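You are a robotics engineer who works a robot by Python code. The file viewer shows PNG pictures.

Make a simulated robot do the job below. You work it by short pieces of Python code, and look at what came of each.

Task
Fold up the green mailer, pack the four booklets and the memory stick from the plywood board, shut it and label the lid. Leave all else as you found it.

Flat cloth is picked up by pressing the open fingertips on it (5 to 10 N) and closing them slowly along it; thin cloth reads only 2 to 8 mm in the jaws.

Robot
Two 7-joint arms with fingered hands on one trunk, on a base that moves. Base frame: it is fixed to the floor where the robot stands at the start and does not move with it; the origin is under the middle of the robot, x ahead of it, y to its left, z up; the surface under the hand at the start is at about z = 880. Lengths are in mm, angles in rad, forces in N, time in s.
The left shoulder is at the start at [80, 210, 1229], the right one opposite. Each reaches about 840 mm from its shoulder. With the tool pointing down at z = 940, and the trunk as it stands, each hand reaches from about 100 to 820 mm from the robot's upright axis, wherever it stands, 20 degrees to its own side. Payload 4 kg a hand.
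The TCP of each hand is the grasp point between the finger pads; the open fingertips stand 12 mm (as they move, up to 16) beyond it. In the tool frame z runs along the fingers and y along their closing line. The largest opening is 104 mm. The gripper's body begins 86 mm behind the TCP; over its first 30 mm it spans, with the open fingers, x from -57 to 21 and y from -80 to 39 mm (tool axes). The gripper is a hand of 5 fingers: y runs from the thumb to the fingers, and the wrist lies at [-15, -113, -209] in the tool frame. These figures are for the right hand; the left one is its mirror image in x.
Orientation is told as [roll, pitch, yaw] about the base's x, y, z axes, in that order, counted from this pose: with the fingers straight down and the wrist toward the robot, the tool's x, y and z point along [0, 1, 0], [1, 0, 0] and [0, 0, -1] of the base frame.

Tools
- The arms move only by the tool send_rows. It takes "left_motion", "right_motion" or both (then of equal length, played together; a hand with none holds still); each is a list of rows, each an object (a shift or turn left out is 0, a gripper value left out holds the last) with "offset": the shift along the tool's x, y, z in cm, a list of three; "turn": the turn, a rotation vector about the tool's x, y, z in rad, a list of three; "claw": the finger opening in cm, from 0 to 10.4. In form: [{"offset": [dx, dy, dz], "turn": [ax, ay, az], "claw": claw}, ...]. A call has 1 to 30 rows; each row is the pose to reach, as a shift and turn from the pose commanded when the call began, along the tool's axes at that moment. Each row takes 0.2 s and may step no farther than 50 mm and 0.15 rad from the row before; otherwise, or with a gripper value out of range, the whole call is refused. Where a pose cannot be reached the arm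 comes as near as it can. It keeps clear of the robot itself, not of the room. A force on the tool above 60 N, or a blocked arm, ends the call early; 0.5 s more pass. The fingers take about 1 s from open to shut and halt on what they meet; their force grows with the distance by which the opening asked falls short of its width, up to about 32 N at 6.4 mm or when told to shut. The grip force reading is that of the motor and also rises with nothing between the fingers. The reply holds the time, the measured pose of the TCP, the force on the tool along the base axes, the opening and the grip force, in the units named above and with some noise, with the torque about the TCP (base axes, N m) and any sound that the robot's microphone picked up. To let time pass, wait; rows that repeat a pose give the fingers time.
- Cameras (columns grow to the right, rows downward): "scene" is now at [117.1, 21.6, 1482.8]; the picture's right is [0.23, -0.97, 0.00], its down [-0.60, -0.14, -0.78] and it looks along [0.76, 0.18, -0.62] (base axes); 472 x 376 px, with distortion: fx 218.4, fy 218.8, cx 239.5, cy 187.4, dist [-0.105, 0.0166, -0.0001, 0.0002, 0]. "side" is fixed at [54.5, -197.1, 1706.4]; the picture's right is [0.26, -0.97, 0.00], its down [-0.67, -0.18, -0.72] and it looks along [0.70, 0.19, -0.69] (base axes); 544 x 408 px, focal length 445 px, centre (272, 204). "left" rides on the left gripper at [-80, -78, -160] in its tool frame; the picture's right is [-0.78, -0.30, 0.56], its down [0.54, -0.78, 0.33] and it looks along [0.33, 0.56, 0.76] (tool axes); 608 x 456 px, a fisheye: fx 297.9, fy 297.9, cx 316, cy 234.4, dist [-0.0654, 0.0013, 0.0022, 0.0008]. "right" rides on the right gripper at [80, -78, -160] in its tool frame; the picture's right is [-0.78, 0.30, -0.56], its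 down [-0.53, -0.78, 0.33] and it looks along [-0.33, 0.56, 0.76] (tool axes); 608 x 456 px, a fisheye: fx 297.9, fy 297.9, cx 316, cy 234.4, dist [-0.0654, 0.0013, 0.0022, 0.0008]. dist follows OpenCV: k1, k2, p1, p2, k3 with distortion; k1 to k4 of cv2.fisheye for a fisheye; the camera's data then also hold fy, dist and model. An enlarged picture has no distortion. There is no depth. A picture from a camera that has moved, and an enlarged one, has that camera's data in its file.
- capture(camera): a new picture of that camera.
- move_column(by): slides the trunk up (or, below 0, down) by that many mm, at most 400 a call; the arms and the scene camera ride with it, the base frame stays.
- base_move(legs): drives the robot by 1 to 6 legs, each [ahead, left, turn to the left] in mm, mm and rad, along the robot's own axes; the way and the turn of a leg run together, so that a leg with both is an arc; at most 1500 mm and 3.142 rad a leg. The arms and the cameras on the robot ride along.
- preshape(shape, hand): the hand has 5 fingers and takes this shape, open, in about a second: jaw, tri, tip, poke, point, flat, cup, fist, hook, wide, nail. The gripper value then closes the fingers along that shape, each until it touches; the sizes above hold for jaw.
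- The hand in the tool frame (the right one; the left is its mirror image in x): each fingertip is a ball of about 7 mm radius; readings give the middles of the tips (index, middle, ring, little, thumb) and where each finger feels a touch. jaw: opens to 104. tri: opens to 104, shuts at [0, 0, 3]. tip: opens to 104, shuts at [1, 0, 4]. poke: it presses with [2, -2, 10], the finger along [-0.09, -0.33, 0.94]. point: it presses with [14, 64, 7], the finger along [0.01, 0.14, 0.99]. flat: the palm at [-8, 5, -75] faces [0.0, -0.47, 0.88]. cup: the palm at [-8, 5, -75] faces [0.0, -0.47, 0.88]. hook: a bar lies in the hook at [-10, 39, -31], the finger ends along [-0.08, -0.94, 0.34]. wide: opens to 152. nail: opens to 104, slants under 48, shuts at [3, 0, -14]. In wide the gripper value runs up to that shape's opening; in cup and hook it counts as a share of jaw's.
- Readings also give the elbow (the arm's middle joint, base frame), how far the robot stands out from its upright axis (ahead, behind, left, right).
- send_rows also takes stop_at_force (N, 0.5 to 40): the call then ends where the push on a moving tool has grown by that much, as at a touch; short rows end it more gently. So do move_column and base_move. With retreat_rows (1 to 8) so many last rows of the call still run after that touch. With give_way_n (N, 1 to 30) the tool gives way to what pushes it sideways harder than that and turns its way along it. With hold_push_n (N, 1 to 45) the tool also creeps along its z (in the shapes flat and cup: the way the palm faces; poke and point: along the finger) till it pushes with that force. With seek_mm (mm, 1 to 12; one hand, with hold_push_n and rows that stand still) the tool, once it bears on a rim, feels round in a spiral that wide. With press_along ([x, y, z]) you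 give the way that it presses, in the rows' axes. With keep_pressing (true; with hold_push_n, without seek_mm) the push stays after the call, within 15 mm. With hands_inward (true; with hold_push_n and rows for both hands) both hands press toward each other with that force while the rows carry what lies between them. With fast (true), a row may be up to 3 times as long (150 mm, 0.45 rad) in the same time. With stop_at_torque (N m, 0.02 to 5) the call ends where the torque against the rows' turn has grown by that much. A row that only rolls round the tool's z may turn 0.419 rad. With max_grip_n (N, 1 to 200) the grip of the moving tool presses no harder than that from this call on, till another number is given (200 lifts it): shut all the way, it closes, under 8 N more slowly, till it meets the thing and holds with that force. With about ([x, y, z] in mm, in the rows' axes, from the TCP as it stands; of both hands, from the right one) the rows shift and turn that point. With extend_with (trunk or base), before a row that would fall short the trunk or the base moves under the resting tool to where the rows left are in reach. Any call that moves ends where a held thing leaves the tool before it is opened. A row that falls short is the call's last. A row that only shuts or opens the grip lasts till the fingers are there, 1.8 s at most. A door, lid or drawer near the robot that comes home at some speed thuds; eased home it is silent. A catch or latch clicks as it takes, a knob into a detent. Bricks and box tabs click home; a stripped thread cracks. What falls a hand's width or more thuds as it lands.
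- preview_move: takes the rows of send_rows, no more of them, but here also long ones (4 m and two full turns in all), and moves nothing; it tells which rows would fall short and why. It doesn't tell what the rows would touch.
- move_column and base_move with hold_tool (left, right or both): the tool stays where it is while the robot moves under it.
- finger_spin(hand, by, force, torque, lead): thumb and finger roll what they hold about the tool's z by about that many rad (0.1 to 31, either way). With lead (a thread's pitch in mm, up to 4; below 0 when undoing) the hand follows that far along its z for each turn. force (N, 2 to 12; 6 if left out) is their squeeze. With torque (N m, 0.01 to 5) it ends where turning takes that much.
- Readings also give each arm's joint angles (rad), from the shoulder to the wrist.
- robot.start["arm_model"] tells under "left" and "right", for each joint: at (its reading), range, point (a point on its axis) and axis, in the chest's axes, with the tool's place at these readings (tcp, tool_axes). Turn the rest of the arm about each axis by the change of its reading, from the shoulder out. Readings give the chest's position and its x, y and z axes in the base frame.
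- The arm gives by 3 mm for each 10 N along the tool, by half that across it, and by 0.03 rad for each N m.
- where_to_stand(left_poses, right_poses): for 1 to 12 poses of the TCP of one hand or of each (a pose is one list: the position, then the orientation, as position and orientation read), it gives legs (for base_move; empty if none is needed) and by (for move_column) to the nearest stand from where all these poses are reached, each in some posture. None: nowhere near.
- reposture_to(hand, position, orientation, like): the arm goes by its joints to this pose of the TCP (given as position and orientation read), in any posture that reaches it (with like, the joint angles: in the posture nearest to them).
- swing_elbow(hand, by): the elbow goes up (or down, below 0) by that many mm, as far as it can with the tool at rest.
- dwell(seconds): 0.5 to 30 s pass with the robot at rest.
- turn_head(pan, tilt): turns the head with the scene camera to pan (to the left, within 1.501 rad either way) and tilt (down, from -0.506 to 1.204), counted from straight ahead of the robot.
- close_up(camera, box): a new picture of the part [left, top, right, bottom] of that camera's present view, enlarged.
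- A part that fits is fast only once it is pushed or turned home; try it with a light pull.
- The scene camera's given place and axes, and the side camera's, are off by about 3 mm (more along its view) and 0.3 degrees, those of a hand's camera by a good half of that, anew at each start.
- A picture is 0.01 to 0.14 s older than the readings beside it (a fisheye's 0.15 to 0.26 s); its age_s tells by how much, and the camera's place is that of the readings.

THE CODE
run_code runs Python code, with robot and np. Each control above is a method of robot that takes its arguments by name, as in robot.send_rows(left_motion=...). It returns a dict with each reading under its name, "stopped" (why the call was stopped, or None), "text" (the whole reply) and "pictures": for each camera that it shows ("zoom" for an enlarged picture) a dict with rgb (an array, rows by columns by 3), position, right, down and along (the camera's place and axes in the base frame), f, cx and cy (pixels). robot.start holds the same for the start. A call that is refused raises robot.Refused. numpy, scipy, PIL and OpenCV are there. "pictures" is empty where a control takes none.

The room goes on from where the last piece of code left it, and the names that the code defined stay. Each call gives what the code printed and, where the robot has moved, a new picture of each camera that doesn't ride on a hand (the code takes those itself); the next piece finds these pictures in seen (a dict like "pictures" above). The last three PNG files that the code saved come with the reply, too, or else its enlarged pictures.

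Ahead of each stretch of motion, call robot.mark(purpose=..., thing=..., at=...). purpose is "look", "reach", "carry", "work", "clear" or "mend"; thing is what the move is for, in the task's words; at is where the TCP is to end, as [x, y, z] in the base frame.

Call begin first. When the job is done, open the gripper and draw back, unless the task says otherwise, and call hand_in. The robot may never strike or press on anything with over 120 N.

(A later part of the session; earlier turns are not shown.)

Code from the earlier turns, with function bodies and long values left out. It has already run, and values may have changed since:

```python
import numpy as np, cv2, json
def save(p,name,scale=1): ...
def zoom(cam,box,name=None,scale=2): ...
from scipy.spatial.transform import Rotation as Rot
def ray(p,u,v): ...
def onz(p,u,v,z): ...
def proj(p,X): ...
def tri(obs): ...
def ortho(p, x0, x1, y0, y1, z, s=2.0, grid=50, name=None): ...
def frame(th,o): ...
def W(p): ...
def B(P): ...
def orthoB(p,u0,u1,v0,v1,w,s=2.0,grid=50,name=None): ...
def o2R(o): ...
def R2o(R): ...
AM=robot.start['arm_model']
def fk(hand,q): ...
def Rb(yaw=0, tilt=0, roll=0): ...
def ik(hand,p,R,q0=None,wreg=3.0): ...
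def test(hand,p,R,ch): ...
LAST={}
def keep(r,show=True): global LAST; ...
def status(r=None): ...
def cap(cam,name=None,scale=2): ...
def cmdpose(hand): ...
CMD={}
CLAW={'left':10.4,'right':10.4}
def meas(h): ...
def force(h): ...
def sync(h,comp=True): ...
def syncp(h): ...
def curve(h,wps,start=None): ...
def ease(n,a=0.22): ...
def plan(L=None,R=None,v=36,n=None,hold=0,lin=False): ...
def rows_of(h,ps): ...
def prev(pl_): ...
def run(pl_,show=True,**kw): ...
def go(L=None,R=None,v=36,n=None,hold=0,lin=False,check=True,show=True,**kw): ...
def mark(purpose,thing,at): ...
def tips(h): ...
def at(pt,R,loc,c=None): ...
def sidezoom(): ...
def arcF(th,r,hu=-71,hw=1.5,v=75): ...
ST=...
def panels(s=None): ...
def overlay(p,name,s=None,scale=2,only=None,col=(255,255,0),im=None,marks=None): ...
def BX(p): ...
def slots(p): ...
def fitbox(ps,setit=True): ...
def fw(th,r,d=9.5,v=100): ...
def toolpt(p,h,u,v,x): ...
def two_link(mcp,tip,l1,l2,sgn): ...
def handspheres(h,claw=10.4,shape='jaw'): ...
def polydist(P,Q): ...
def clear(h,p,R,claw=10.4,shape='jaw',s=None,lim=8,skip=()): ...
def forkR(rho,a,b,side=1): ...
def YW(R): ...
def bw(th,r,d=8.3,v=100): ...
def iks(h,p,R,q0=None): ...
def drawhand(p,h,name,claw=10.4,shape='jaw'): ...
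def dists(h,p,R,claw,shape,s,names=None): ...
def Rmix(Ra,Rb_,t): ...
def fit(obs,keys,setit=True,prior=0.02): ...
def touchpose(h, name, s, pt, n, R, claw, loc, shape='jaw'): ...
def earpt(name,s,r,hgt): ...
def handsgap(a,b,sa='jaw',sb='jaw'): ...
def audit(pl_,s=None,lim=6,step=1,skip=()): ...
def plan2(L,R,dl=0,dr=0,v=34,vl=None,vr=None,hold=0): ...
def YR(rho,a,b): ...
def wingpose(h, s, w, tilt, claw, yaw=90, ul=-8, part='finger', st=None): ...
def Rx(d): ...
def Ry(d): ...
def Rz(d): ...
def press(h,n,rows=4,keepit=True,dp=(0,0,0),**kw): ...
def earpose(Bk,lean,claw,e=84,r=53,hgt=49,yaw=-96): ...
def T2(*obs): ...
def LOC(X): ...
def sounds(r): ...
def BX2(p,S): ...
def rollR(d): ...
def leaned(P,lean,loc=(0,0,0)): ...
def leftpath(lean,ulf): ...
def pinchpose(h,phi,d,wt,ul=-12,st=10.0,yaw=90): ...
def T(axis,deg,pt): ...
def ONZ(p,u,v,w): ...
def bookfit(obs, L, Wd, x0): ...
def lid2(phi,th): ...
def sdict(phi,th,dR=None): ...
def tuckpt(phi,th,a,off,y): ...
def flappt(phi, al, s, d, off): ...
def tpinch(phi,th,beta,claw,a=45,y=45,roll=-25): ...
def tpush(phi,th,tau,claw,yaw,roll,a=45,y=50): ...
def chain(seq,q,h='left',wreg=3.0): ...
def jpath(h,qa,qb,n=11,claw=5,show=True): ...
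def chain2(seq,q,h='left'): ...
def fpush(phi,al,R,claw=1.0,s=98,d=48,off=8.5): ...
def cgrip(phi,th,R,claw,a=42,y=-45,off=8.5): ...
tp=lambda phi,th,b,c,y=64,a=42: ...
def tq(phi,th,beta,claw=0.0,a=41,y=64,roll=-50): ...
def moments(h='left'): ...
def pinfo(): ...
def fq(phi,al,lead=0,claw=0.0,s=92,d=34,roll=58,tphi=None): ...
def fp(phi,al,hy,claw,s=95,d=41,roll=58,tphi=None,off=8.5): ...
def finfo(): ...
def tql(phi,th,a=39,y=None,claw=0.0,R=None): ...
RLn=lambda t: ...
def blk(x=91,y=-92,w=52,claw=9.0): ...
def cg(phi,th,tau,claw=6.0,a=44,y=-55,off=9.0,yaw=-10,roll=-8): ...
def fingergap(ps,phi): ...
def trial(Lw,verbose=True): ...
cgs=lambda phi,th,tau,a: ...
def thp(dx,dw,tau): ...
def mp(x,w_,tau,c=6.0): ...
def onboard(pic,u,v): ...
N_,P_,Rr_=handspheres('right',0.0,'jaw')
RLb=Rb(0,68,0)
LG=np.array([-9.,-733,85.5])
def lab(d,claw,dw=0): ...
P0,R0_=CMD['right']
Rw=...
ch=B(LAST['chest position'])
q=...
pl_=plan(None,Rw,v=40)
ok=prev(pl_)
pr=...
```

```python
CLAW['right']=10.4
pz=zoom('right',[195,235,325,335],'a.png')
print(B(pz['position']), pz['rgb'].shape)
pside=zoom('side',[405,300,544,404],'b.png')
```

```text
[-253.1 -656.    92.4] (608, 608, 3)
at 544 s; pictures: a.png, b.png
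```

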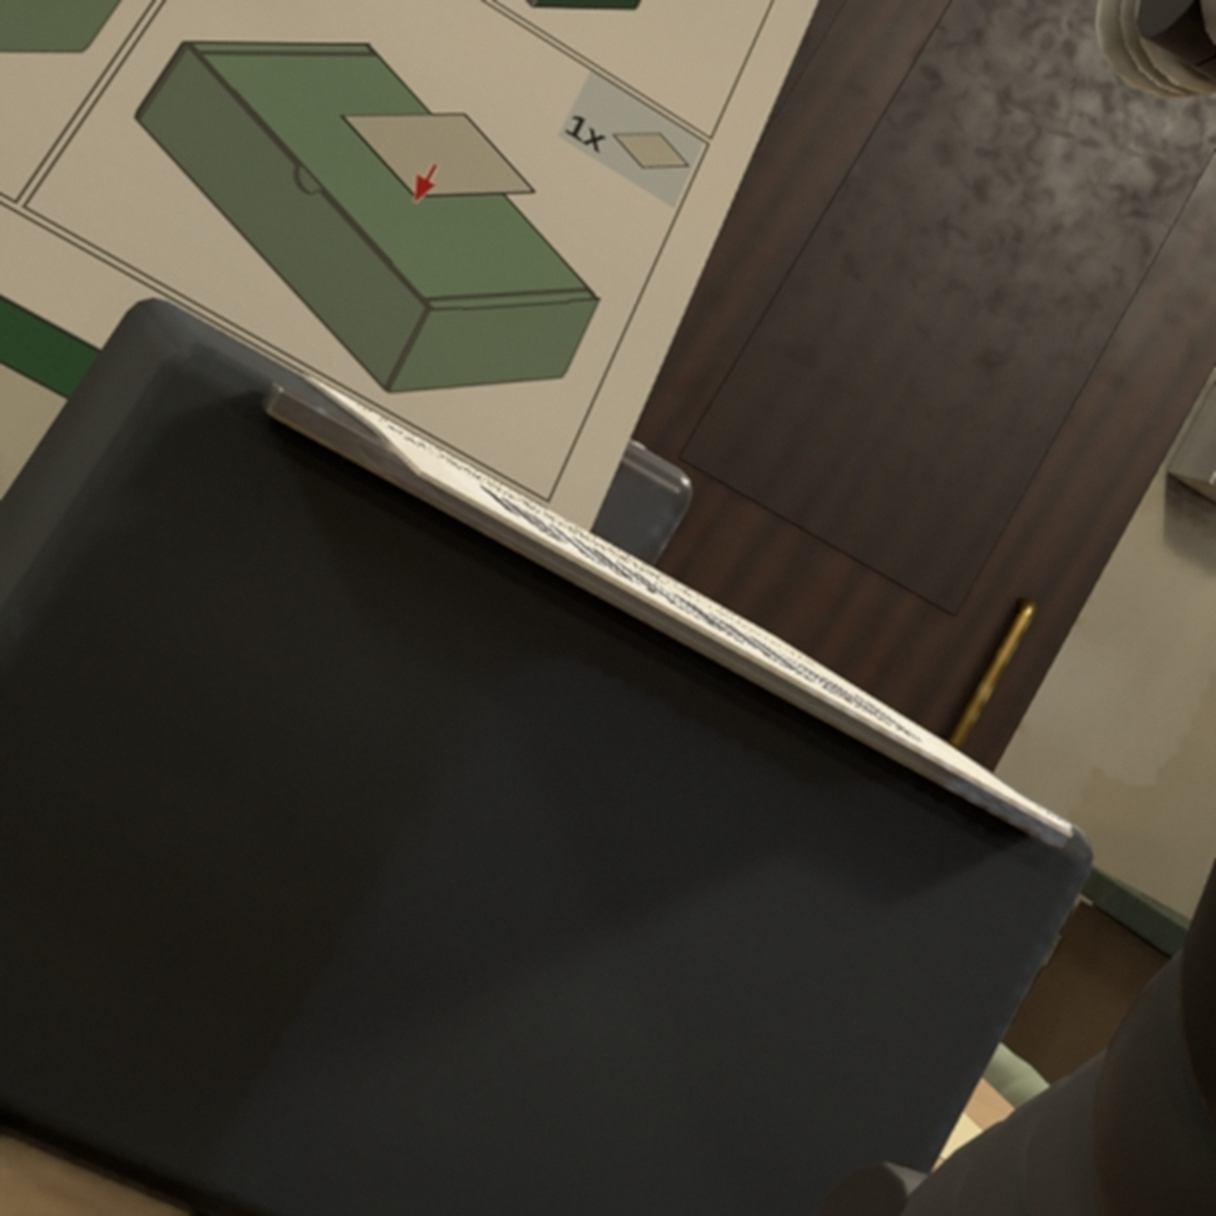

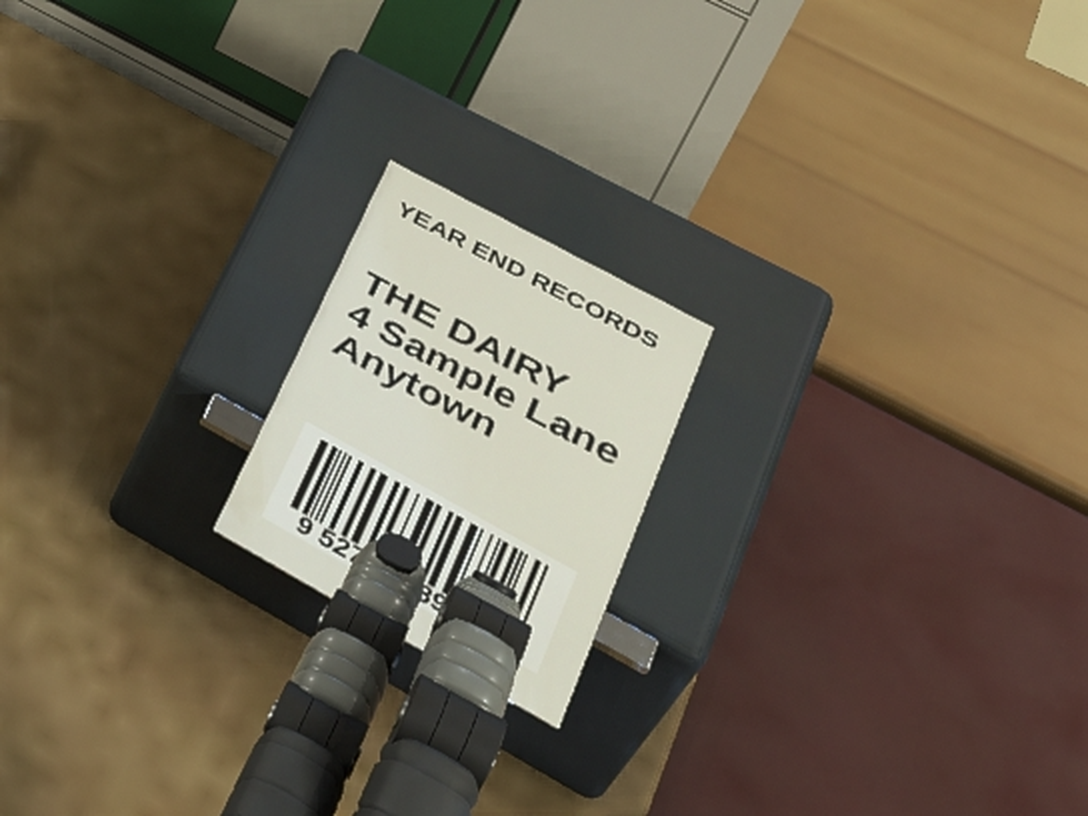

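```python
print('near-left',T2((pz,421,473),(pside,214,530)))
print('near-right',T2((pz,1073,832),(pside,559,727)))
print('far-left',T2((pz,303,375),(pside,389,160)))
print('bar-left',T2((pz,272,388),(pside,205,417)))
for w in (83,85,87):
    print(w,[ONZ(pside,u,v,w).round(1) for u,v in ((214,530),(559,727),(714,328),(389,160))])
# ray heights at the near edge
for (u,v) in ((421,473),(1073,832)):
    o,d=ray(pz,u/2-.25,v/2-.25); o2=B(o); d2=B(o+d)-o2
    t=(-21-o2[0])/d2[0]; print(o2+t*d2)
# check hand camera against own thumb tip
p,R=meas('right'); th=p+R@np.array([-0.3,-58.5,2.0]); print('thumb',th, proj(pr,W(th))*2, 'index',proj(pr,W(p+R@np.array([8.8,56.4,4.3])))*2)
```

```text
near-left (array([ -21.7, -695.9,   85.5]), [1.0, 1.0])
near-right (array([ -21. , -771.4,   85.7]), [0.5, 0.5])
far-left (array([  92.9, -695.6,   85.8]), [1.5, 1.5])
bar-left (array([   3.5, -683.9,   85. ]), [0.7, 0.7])
83 [array([ -19.9, -695. ,   83. ]), array([ -19.1, -771.3,   83. ]), array([  95.9, -771. ,   83. ]), array([  95.3, -694.1,   83. ])]
85 [array([ -21.1, -694.9,   85. ]), array([ -20.3, -771.1,   85. ]), array([  94.4, -770.7,   85. ]), array([  93.8, -694.1,   85. ])]
87 [array([ -22.4, -694.9,   87. ]), array([ -21.6, -770.8,   87. ]), array([  92.8, -770.5,   87. ]), array([  92.2, -694.1,   87. ])]
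[ -21.  -697.1   85.4]
[ -21.  -772.    85.6]
thumb [ -96.6 -734.2   47.9] [[552.  743.8]] index [[638.1 436.2]]
at 544 s; pictures: none, as the robot has not moved
```

```python
LG=np.array([-7.5,-733.0,85.0])
mark('reach','label',lab(0,2.4)[0])
r=go(None,[lab(-34,3.4,4),lab(0,2.4)],n=7,hold=1,max_grip_n=12)
print(r['right_fingertips'])
p,R=meas('right')
for t in r['right_fingertips']: print((p+R@np.array(t)).round(1))
pr=cap('right','a.png')
pz=zoom('right',[200,220,380,370],'b.png')
```

```text
preview: every row is in reach
t=547.0 stopped=None
 L p=[-96.6 -28.1 151.2] rpy=[-10.1  -9.9 -34.9] F=[ 0.8 -0.   0.5] w=29.6 g=0.1 q=[-0.46, 0.58, 0.95, 1.81, 0.35, -1.88, -0.89] elb=[-369.  -73.  166.]
 R p=[ -11.9 -735.1   86.7] rpy=[  0.6 -68.   -0.6] F=[ 0.2 -0.   0. ] w=25.9 g=4.5 q=[0.58, 0.65, 1.01, 0.65, 1.38, -1.35, -2.12] elb=[-347. -489.  180.]
  * right joints allow a turn about the tool's z of: [1.222, -1.047]
[[9.4, 18.2, 2.6], [-8.3, 18.0, 3.7], [-25.8, -7.4, -55.5], [-35.9, -7.9, -62.4], [0.3, -15.4, 2.1]]
[  -2.6 -725.7  102.6]
[  -1.7 -743.4  102. ]
[ -66.1 -760.9  100.6]
[ -72.7 -771.   102.7]
[ -15.7 -734.7   71.6]
at 547 s; pictures: scene, side, a.png, b.png
```

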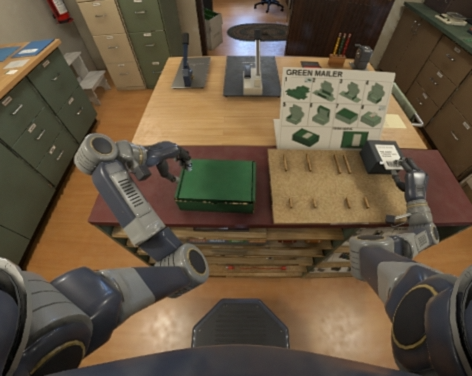

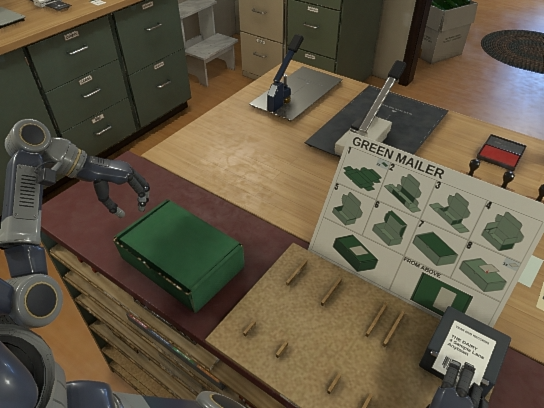

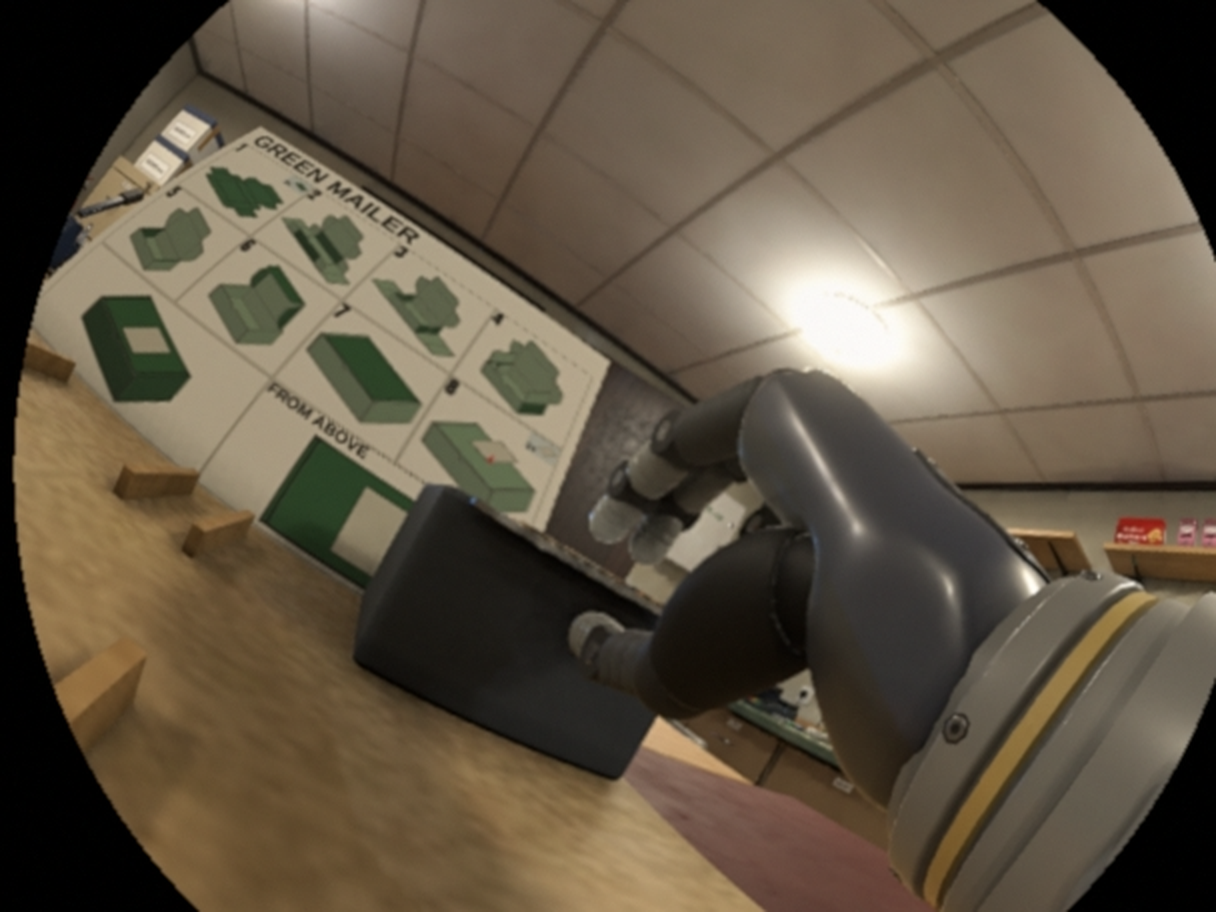

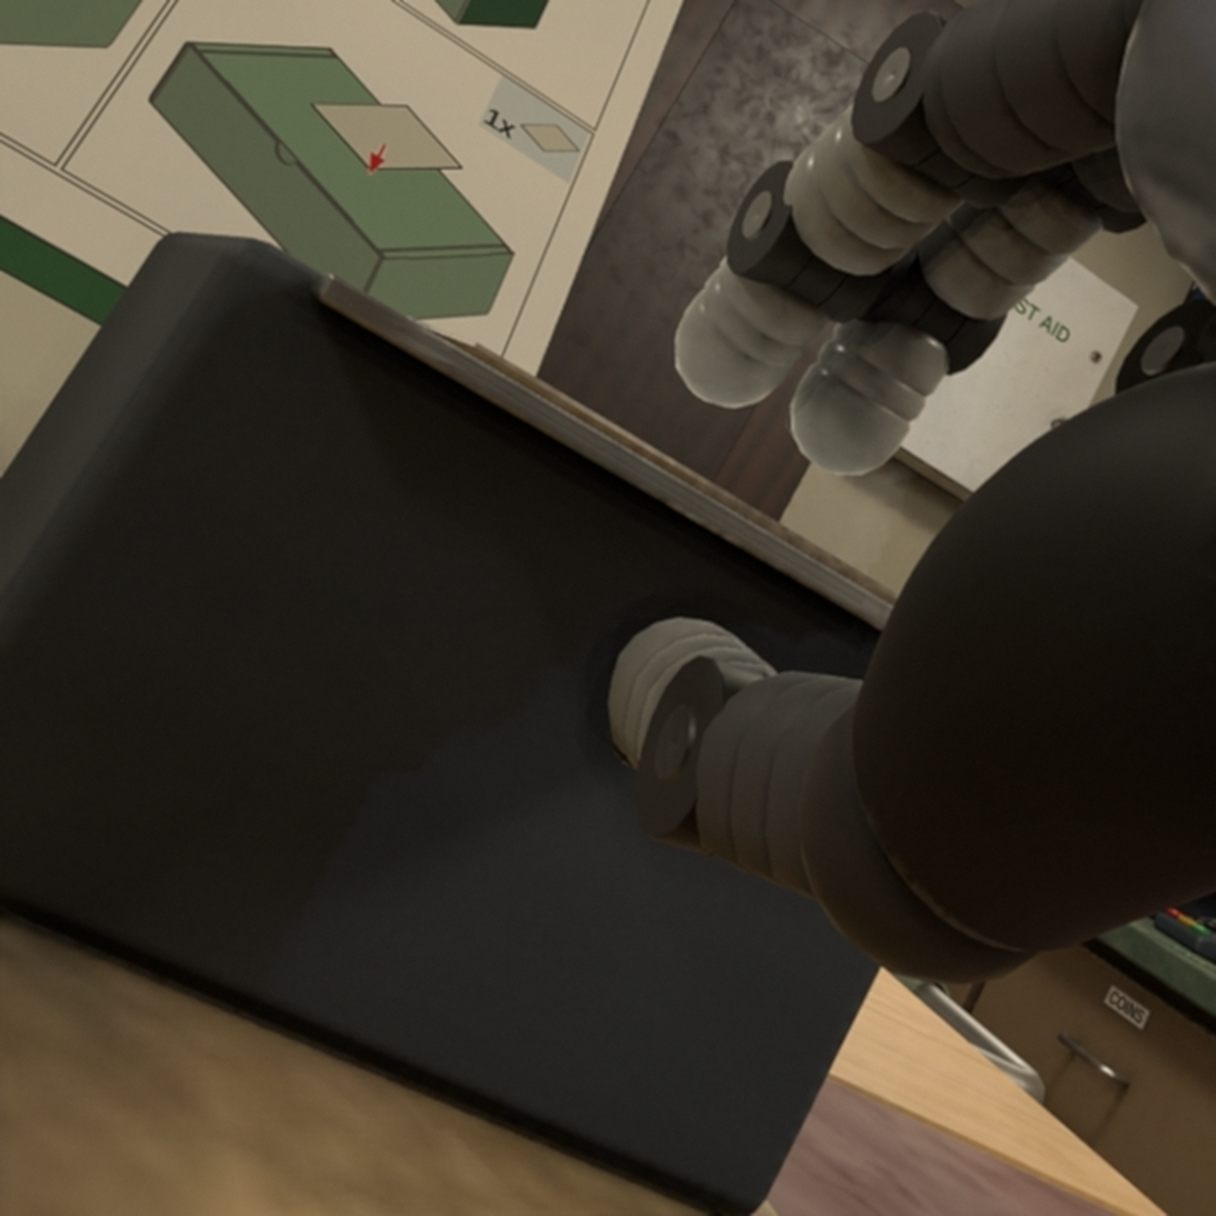

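```python
p,R=CMD['right']
pl_={'right':[(p+[0.7,0.7,-0.3],R,1.4),(p+[1.5,1.5,-0.6],R,0.6),(p+[1.5,1.5,-0.6],R,0.0),(p+[1.5,1.5,-0.6],R,0.0),(p+[1.5,1.5,-0.6],R,0.0),(p+[1.5,1.5,-0.6],R,0.0)]}
r=run(pl_,max_grip_n=12)
print([l for l in r['text'].split('\n') if l.startswith('right') or 'sound' in l or 'touch' in l])
p,R=meas('right')
for t in r['right_fingertips']: print((p+R@np.array(t)).round(1))
pz=zoom('right',[200,220,380,370],'a.png')
pside=zoom('side',[405,300,544,404],'b.png')
pscene=zoom('scene',[352,128,432,198],'c.png')
```

```text
t=549.1 stopped=None
 L p=[-96.6 -27.8 151.1] rpy=[-10.1  -9.9 -34.9] F=[ 0.1 -0.2  0. ] w=29.6 g=0.0 q=[-0.46, 0.58, 0.95, 1.81, 0.35, -1.88, -0.89] elb=[-369.  -73.  166.]
 R p=[ -12.1 -733.6   86.5] rpy=[  0.7 -68.   -0.6] F=[1.3 0.1 2. ] w=3.7 g=12.0 q=[0.57, 0.65, 1.02, 0.65, 1.38, -1.35, -2.12] elb=[-345. -488.  177.]
  * left_mean force: [-0.19, -0.03, 0.17]
  * right_mean force: [0.86, -0.38, 1.66]
  * right_touch: [[9.7, 4.2, 5.8], [-7.0, 4.3, 5.9], None, None, [-0.2, 1.0, 0.2]]
  * right joints allow a turn about the tool's z of: [1.222, -1.047]
['right_position: [472.8, -412.5, 966.5]', 'right_orientation: [0.013, -1.187, -0.377]', 'right_wrist_force: [1.2, -0.4, 2.0]', 'right_mean force: [0.86, -0.38, 1.66]', 'right_moment: [-0.04, -0.1, -0.01]', 'right_width: 3.7', 'right_gripper_force: 12.0', 'right_shape: tri', 'right_fingertips: [[8.7, 7.9, 3.7], [-9.0, 9.8, 3.0], [-24.7, -6.7, -60.6], [-36.0, -6.7, -66.5], [-0.2, -4.1, 1.6]]', 'right_touch: [[9.7, 4.2, 5.8], [-7.0, 4.3, 5.9], -, -, [-0.2, 1.0, 0.2]]', 'right_joint angles: [0.571, 0.653, 1.016, 0.651, 1.381, -1.349, -2.122]', 'right_elbow: [250.6, -63.7, 1057.4]', "right joints allow a turn about the tool's z of: [1.222, -1.047]"]
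[  -5.7 -724.9   92.5]
[  -5.7 -742.6   94.4]
[ -70.8 -758.4  102.9]
[ -76.2 -769.8  105. ]
[ -12.2 -733.7   82.1]
at 549 s; pictures: scene, side, a.png, b.png, c.png
```

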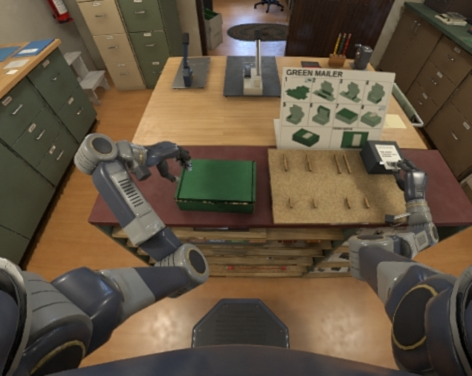

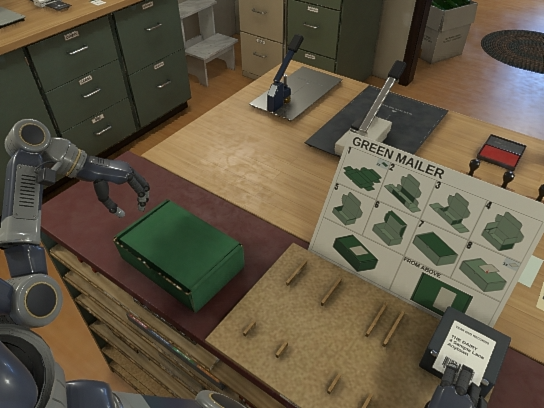

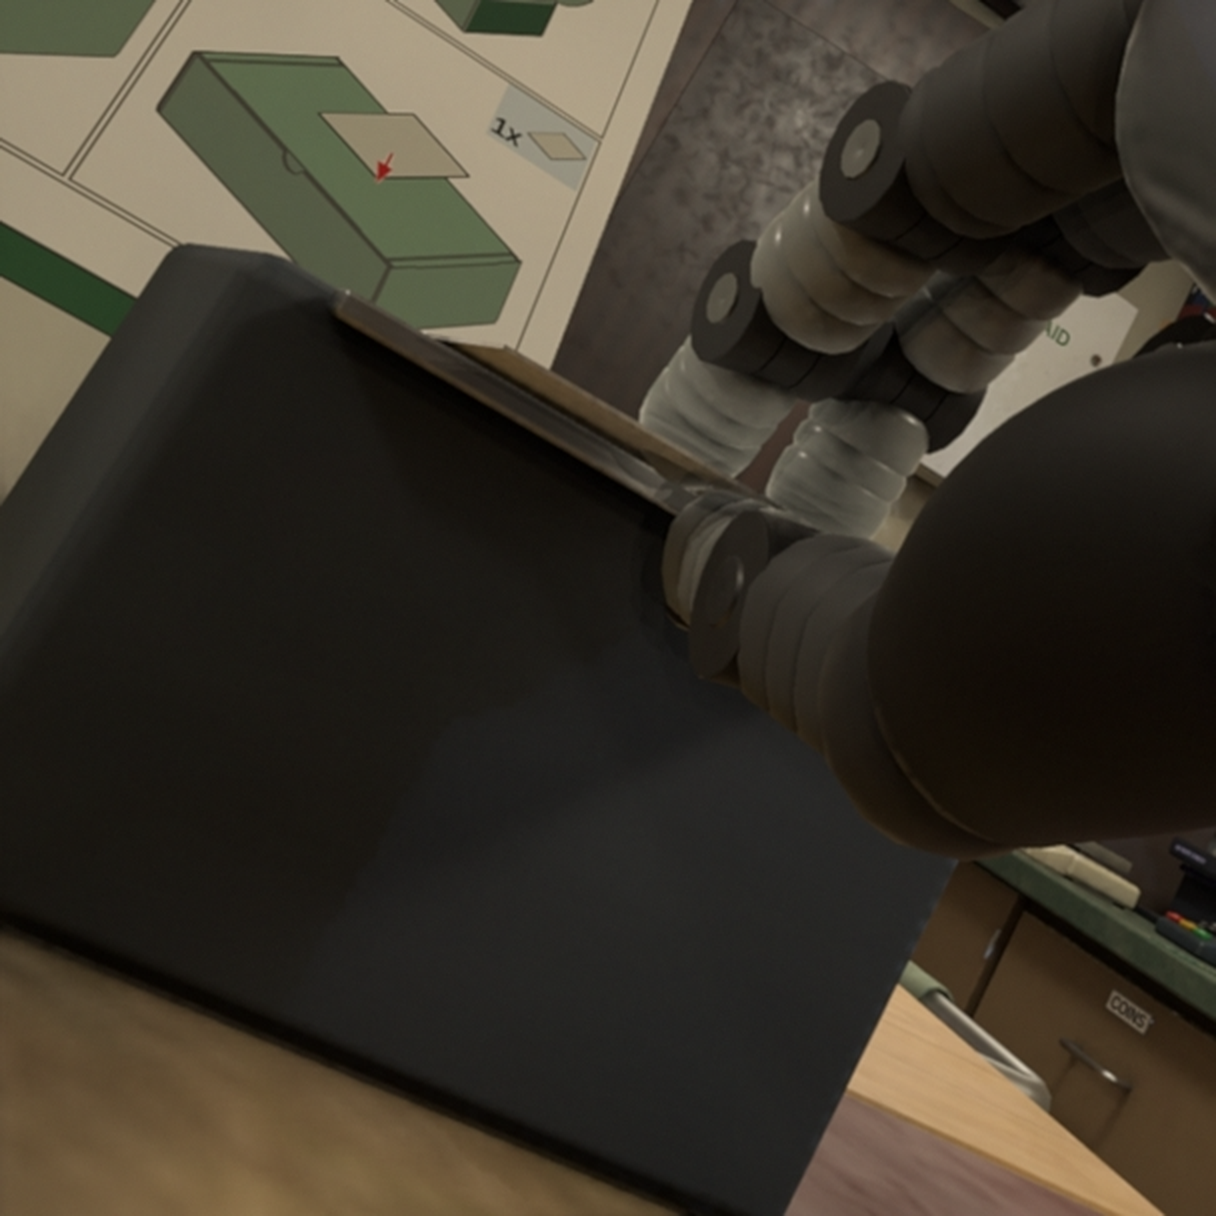

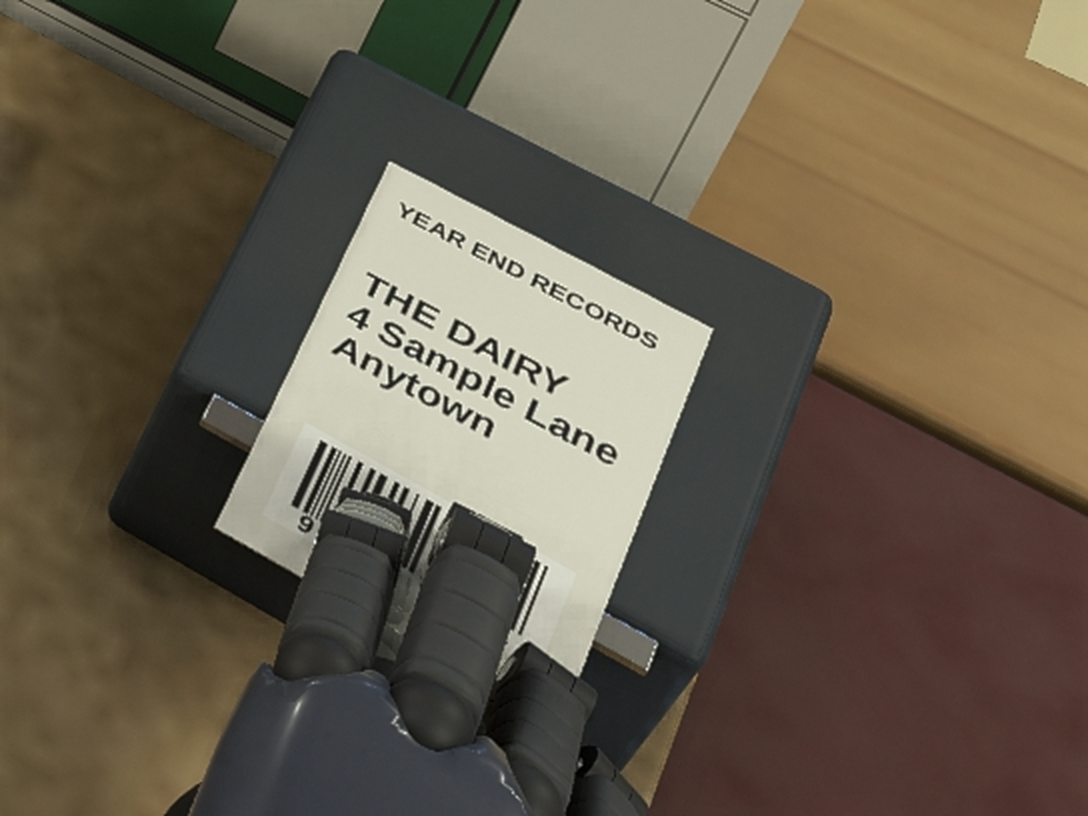

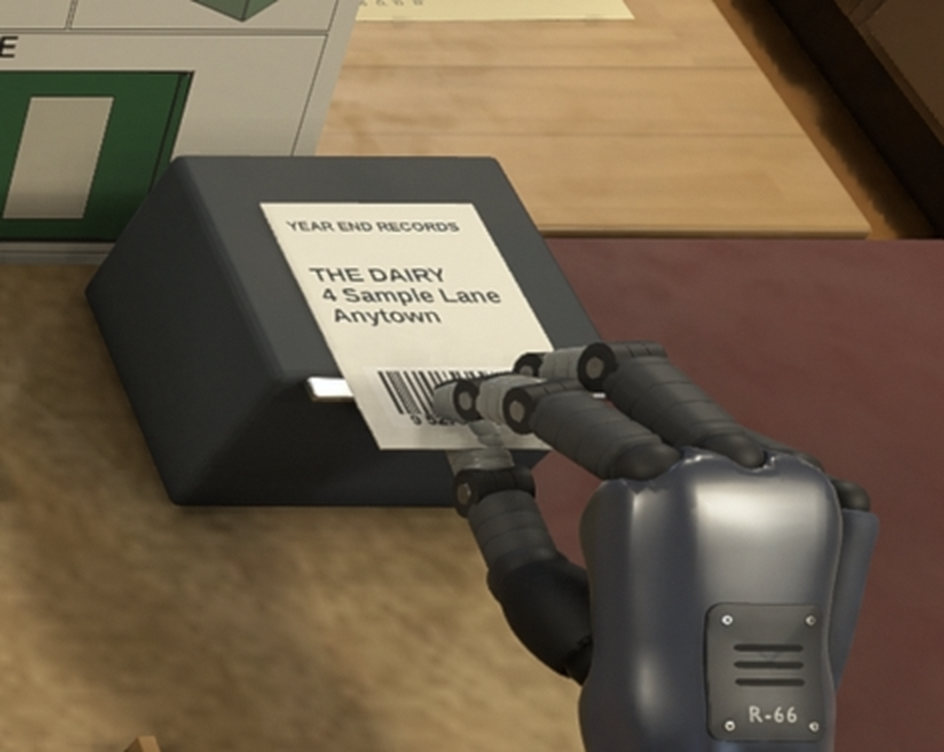

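```python
p,R=CMD['right']
mark('carry','label',p+[-22,8,50])
r=go(None,[(p+[-5,0,20],R,0.0),(p+[-22,8,50],R,0.0)],n=7,stop_at_force=8)
print([l for l in r['text'].split('\n') if 'right_' in l and ('finger' in l or 'touch' in l) or 'sound' in l])
pz=zoom('right',[200,220,380,370],'a.png')
pside=zoom('side',[405,300,544,404],'b.png')
pscene=zoom('scene',[352,118,442,198],'c.png')
```

```text
preview: every row is in reach
t=551.9 stopped=None
 L p=[-95.  -27.8 150.9] rpy=[-10.1  -9.9 -34.9] F=[-1.   0.6  0.3] w=29.6 g=0.0 q=[-0.46, 0.58, 0.95, 1.81, 0.34, -1.88, -0.89] elb=[-370.  -73.  166.]
 R p=[ -33.5 -725.2  137.4] rpy=[  0.6 -68.   -0.7] F=[0.2 0.1 0.3] w=2.7 g=11.9 q=[0.42, 0.56, 1.03, 1.0, 1.41, -1.33, -1.88] elb=[-356. -456.  163.]
  * right_touch: [[8.4, 1.7, 2.8], [-10.7, 3.5, 2.1], None, None, [-0.2, 2.4, 2.0]]
  * right joints allow a turn about the tool's z of: [5.061, -1.571]
['right_fingertips: [[9.3, 7.0, 4.2], [-9.3, 8.8, 3.2], [-24.7, -3.2, -66.0], [-36.5, -6.3, -71.0], [-0.1, -2.6, 1.2]]', 'right_touch: [[8.4, 1.7, 2.8], [-10.7, 3.5, 2.1], -, -, [-0.2, 2.4, 2.0]]']
at 552 s; pictures: scene, side, a.png, b.png, c.png
```

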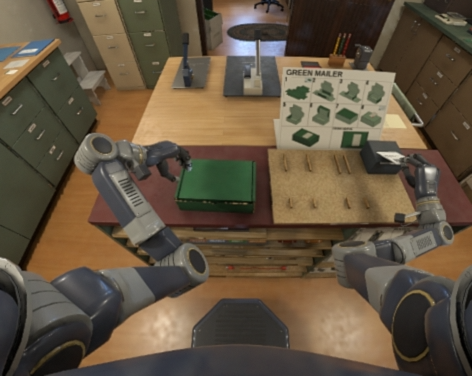

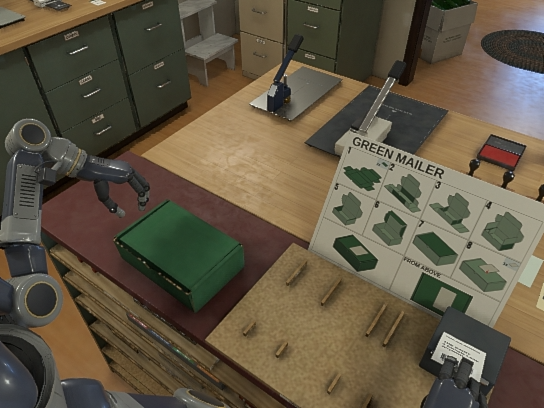

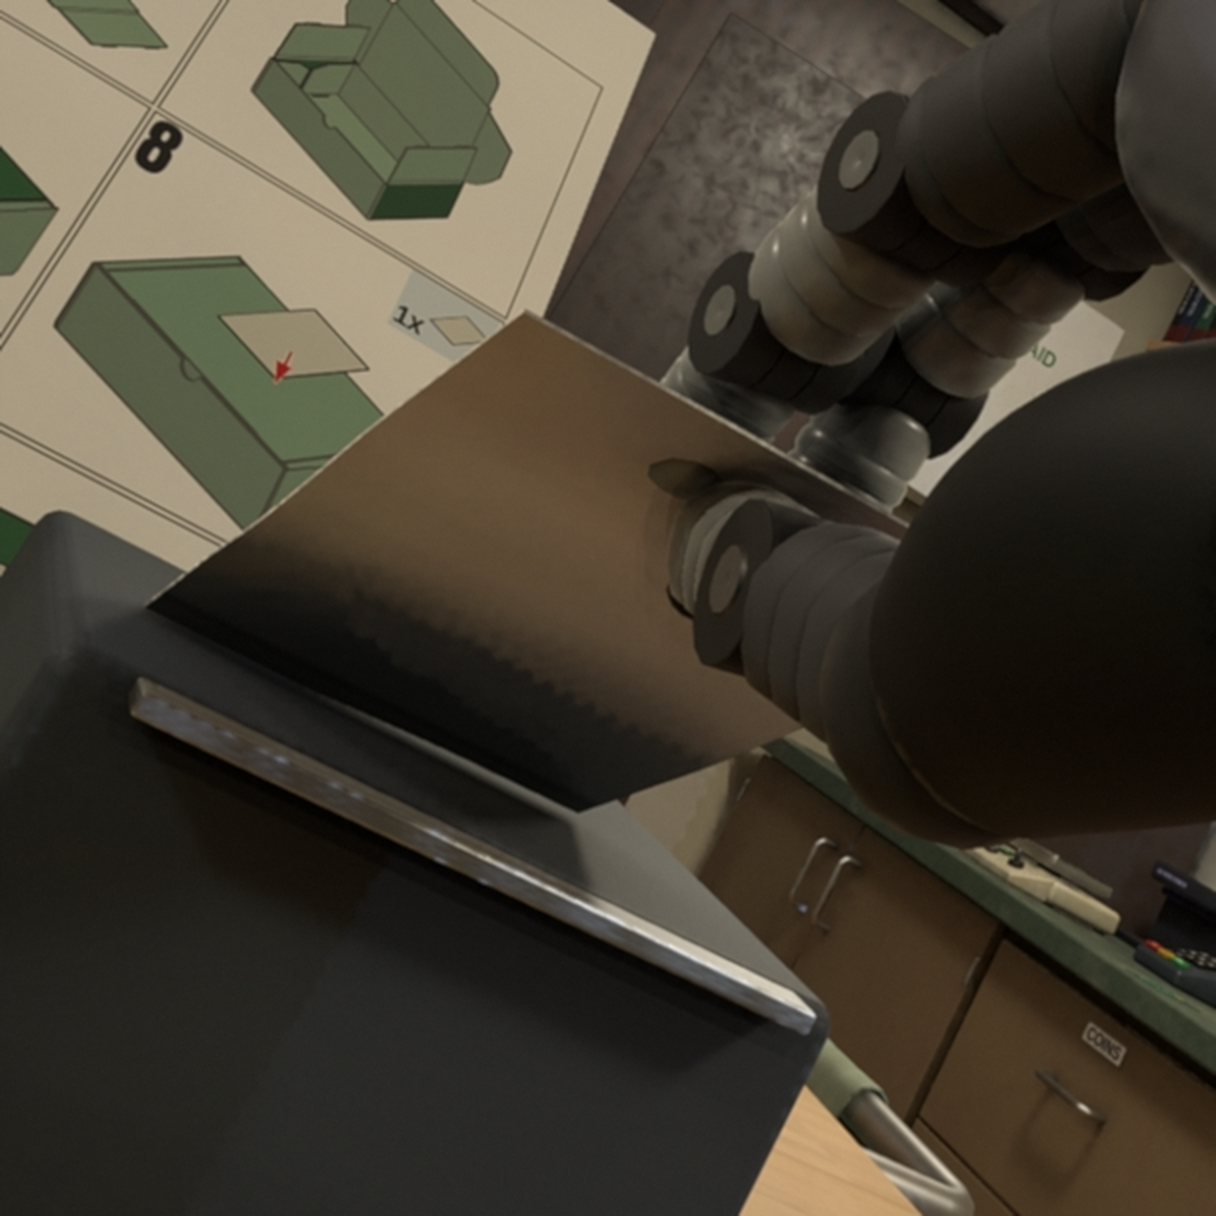

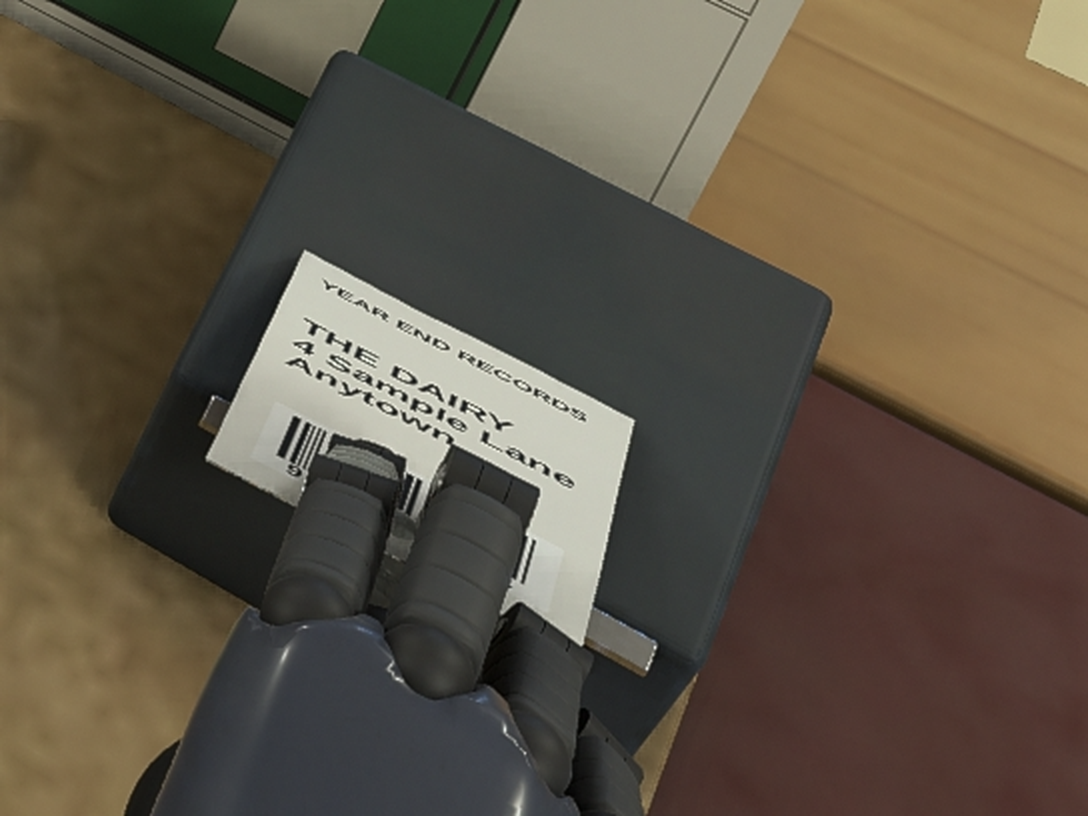

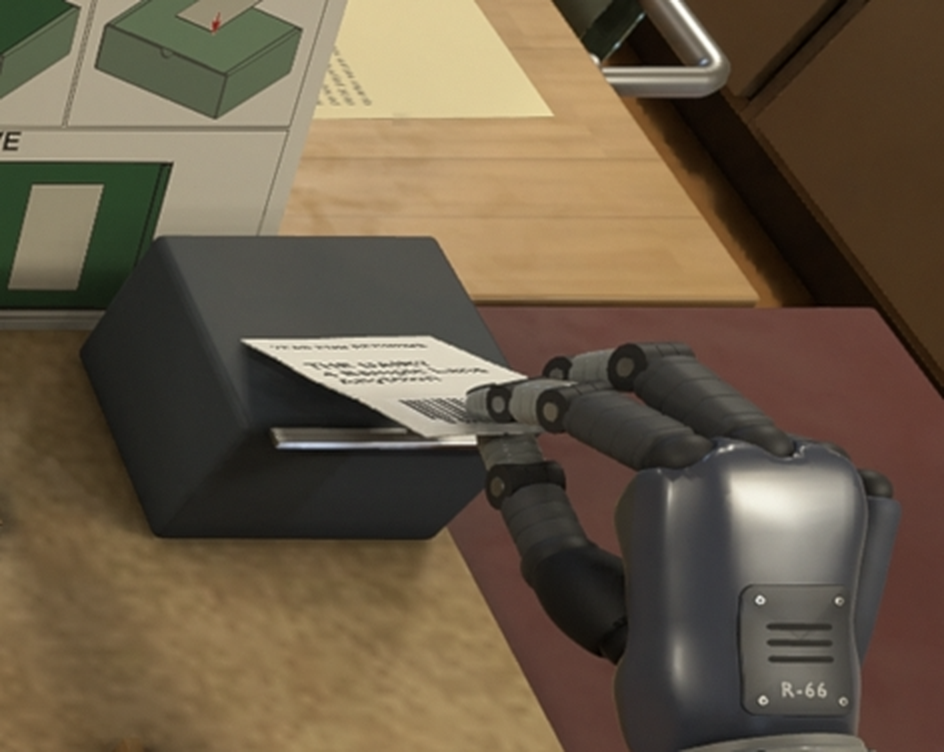

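```python
from scipy.optimize import least_squares
LC=np.array([[-57.25,38,0],[-57.25,-38,0],[57.25,-38,0],[57.25,38,0]])  # near-left, near-right, far-right, far-left
def labfit(obs,x0):
    def cs(x): return x[:3]+LC@Rot.from_euler('xyz',x[3:],degrees=True).as_matrix().T
    def res(x):
        C=cs(x); out=[]
        for p,i,u,v in obs:
            o,d=ray(p,u/2-.25,v/2-.25); X=W(C[i])-o; out+=list(X-d*(X@d))
        return np.array(out)
    s=least_squares(res,x0); e=np.linalg.norm(s.fun.reshape(-1,3),axis=1)
    return s.x,cs(s.x),e
x,C,e=labfit([(pz,0,527,311),(pz,3,147,607),(pz,2,580,812),(pside,0,206,459),(pside,3,304,250),(pside,2,635,420),(pscene,3,241,340),(pscene,2,432,337),(pscene,0,428,437)],np.array([10,-725,115,0,30,0.]))
np.set_printoptions(precision=1,suppress=True)
print(x,e);print(C)
p,R=meas('right'); print('in tool',(C-p)@R)
```

```text
[   3.9 -726.9  119.5   -1.4   29.1    0. ] [4.2 2.5 3.6 2.3 2.7 2.8 4.5 5.4 4.5]
[[ -46.6 -688.9  146.6]
 [ -45.7 -764.9  148.2]
 [  54.3 -764.8   92.4]
 [  53.4 -688.8   90.9]]
in tool [[ 36.3   3.5 -15.6]
 [-39.7   5.7 -15.3]
 [-39.6  -8.5  98.3]
 [ 36.4 -10.7  98. ]]
at 552 s; pictures: none, as the robot has not moved
```

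```python
print(ST)
def Lpin(tip,R,claw=3.0,f=(-6.2,22.4,4.0)): return (np.array(tip,float)-R@np.array(f),R,claw)
for roll in (-8,8):
    RP=Rb(-60,-10,roll); 
    print(roll,[(RP@np.array(t)-RP@np.array([-6.2,22.4,4.0])).round(1) for t in [[11.3,22.6,3.9],[26.8,22,0.1],[43,24.6,-11.9],[0,-23.1,3.7]]])
RP=Rb(-60,-10,8) if (Rb(-60,-10,8)@np.array([1,0,0]))[2]>0 else Rb(-60,-10,-8)
RH=Rb(-2,66,0)
p,R=CMD['right']
Rw=[(p+[-14,14,26],R,0.0),((-85,-600,182),Rb(0,68,0),0.0),((-100,-330,182),Rb(-1,67,0),0.0),((-92,-139,165),RH,0.0)]
Lw=[Lpin((-5,-75,150),RP)]
pl_=plan(Lw,Rw,v=30)
print(len(pl_['right']))
audit(pl_,lim=15)
q0=np.array(LAST['right_joint angles'])
```

```text
{'u': np.float64(-61.93688061581587), 'v': np.float64(-120.84679921815655), 'yaw': np.float64(-2.024659987772767), 'pitch': 0, 'roll': 0, 'w': 0, 'F': np.float64(87.39573629737268), 'Bk': np.float64(90.94697669418615), 'lid': np.float64(90.26351180449315), 'tuck': np.float64(91.70677129459978), 'eFL': 90, 'eFR': 90, 'eBL': 90, 'eBR': 90, 'sL': 90, 'sR': 90, 'pL': 90, 'pR': 90, 'iL': 90, 'iR': 90, 'dL': 88, 'dR': np.float64(88.09248333438393)}
-8 [array([14.9,  8.9, -2.3]), array([28.5, 17.1, -0.7]), array([46. , 22.3,  8.4]), array([-17.1,  42. ,   7.3])]
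8 [array([15.3,  8.1,  2.5]), array([28.4, 15.1,  8.4]), array([43.3, 18. , 21.9]), array([-17. ,  41.7,   9. ])]
25
preview: right hand would fall short: row 24, 25 (row 24: joint 3, 7 at its end (1 is at the shoulder); short by 14.0 mm and 0.0 rad; the last pose is in reach with the trunk moved by -50.0 mm; with extend_with the robot looks for a place from which the rows are in reach)
at 552 s; pictures: scene, side
```

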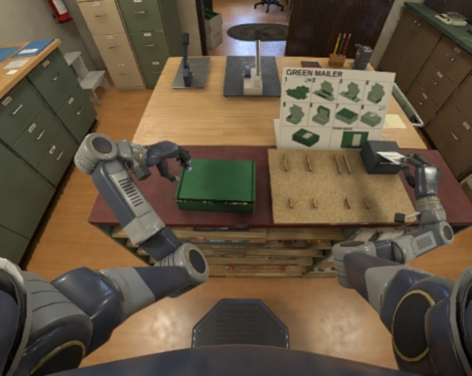

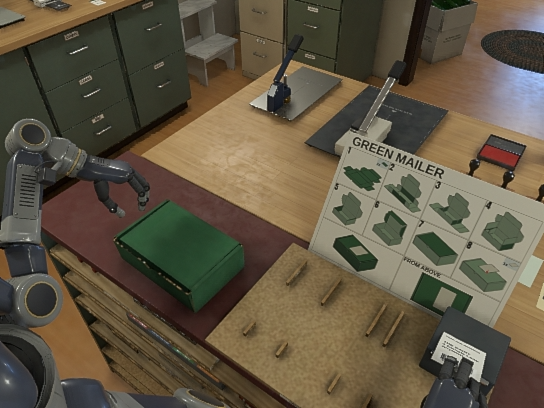

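```python
np.set_printoptions(precision=2,suppress=True)
print(np.array(AM['right']['range']).T)
print('ch',ch, B(np.array(LAST['chest position'])))
poses=[((-92,-139,165),66),((-104,-139,100),60),((-106,-139,92),58),((-135,-138,92),58),((-175,-170,110),58)]
for dv,dz in ((0,0),(0,-60),(0,-120),(80,0),(150,0),(80,-60)):
    out=[]; q=np.array(LAST['right_joint angles'])
    for P,t in poses:
        q,e,er=ik('right',np.array(P,float)-(ch+np.array([0,dv,dz])),Rb(-2,t,0),q,wreg=0.5)
        out.append((round(e,1),round(er,2),q.round(2).tolist()))
    print(dv,dz); [print('   ',o) for o in out]
```

```text
[[-1.87 -1.15 -2.57  0.03 -2.86 -2.01 -3.  ]
 [ 1.87  2.16  2.57  2.57  2.86  2.01  3.  ]]
ch [-578.02 -199.71  422.8 ] [-580.73 -199.36  421.7 ]
0 0
    (np.float64(0.0), np.float64(0.0), [-0.99, 0.12, -0.01, 1.46, 1.32, 1.05, -1.45])
    (np.float64(0.0), np.float64(0.0), [-1.02, 0.09, -0.02, 1.35, 1.37, 1.09, -1.37])
    (np.float64(0.0), np.float64(0.0), [-1.02, 0.09, -0.02, 1.36, 1.41, 1.09, -1.39])
    (np.float64(0.0), np.float64(0.0), [-1.07, 0.05, -0.06, 1.4, 1.43, 1.18, -1.41])
    (np.float64(0.0), np.float64(0.0), [-1.1, -0.1, -0.1, 1.6, 1.44, 1.25, -1.46])
0 -60
    (np.float64(0.0), np.float64(0.0), [-1.05, 0.15, 0.05, 1.63, 1.43, 1.0, -1.68])
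    (np.float64(0.0), np.float64(0.0), [-1.07, 0.1, 0.04, 1.55, 1.47, 1.06, -1.59])
    (np.float64(0.0), np.float64(0.0), [-1.08, 0.1, 0.04, 1.55, 1.51, 1.07, -1.62])
    (np.float64(0.0), np.float64(0.0), [-1.12, 0.06, -0.0, 1.59, 1.51, 1.15, -1.62])
    (np.float64(0.0), np.float64(0.0), [-1.16, -0.08, -0.05, 1.78, 1.52, 1.24, -1.68])
0 -120
    (np.float64(0.0), np.float64(0.0), [-1.15, 0.23, 0.18, 1.76, 1.54, 0.96, -1.92])
    (np.float64(0.0), np.float64(0.0), [-1.19, 0.15, 0.17, 1.7, 1.57, 1.03, -1.83])
    (np.float64(0.0), np.float64(0.0), [-1.19, 0.15, 0.17, 1.7, 1.61, 1.05, -1.85])
    (np.float64(0.0), np.float64(0.0), [-1.24, 0.11, 0.13, 1.75, 1.59, 1.14, -1.85])
    (np.float64(0.0), np.float64(0.0), [-1.29, -0.02, 0.08, 1.94, 1.6, 1.24, -1.91])
80 0
    (np.float64(0.0), np.float64(0.0), [1.4, -1.15, -0.81, 1.66, 1.86, -0.89, -2.87])
    (np.float64(0.0), np.float64(0.0), [1.41, -1.1, -0.72, 1.55, 1.88, -0.89, -2.89])
    (np.float64(0.0), np.float64(0.0), [1.41, -1.1, -0.72, 1.56, 1.86, -0.87, -2.88])
    (np.float64(0.0), np.float64(0.0), [1.34, -1.14, -0.64, 1.6, 1.9, -0.92, -2.9])
    (np.float64(0.0), np.float64(0.0), [1.16, -1.15, -0.55, 1.78, 1.97, -0.89, -2.81])
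150 0
    (np.float64(0.0), np.float64(0.0), [1.34, -0.97, -0.8, 1.79, 1.85, -0.79, -2.62])
    (np.float64(0.0), np.float64(0.0), [1.34, -0.94, -0.71, 1.67, 1.87, -0.81, -2.65])
    (np.float64(0.0), np.float64(0.0), [1.34, -0.94, -0.7, 1.68, 1.84, -0.78, -2.63])
    (np.float64(0.0), np.float64(0.0), [1.27, -0.99, -0.61, 1.72, 1.88, -0.84, -2.65])
    (np.float64(0.0), np.float64(0.0), [1.15, -1.02, -0.45, 1.88, 1.89, -0.88, -2.53])
80 -60
    (np.float64(0.0), np.float64(0.0), [-0.62, -0.06, -0.19, 1.84, 1.44, 0.83, -1.65])
    (np.float64(0.0), np.float64(0.0), [-0.63, -0.12, -0.21, 1.75, 1.44, 0.87, -1.55])
    (np.float64(0.0), np.float64(0.0), [-0.63, -0.12, -0.21, 1.75, 1.49, 0.87, -1.58])
    (np.float64(0.0), np.float64(0.0), [-0.66, -0.19, -0.26, 1.8, 1.45, 0.95, -1.57])
    (np.float64(0.0), np.float64(0.0), [-0.69, -0.37, -0.26, 1.97, 1.41, 0.96, -1.57])
at 552 s; pictures: none, as the robot has not moved
```

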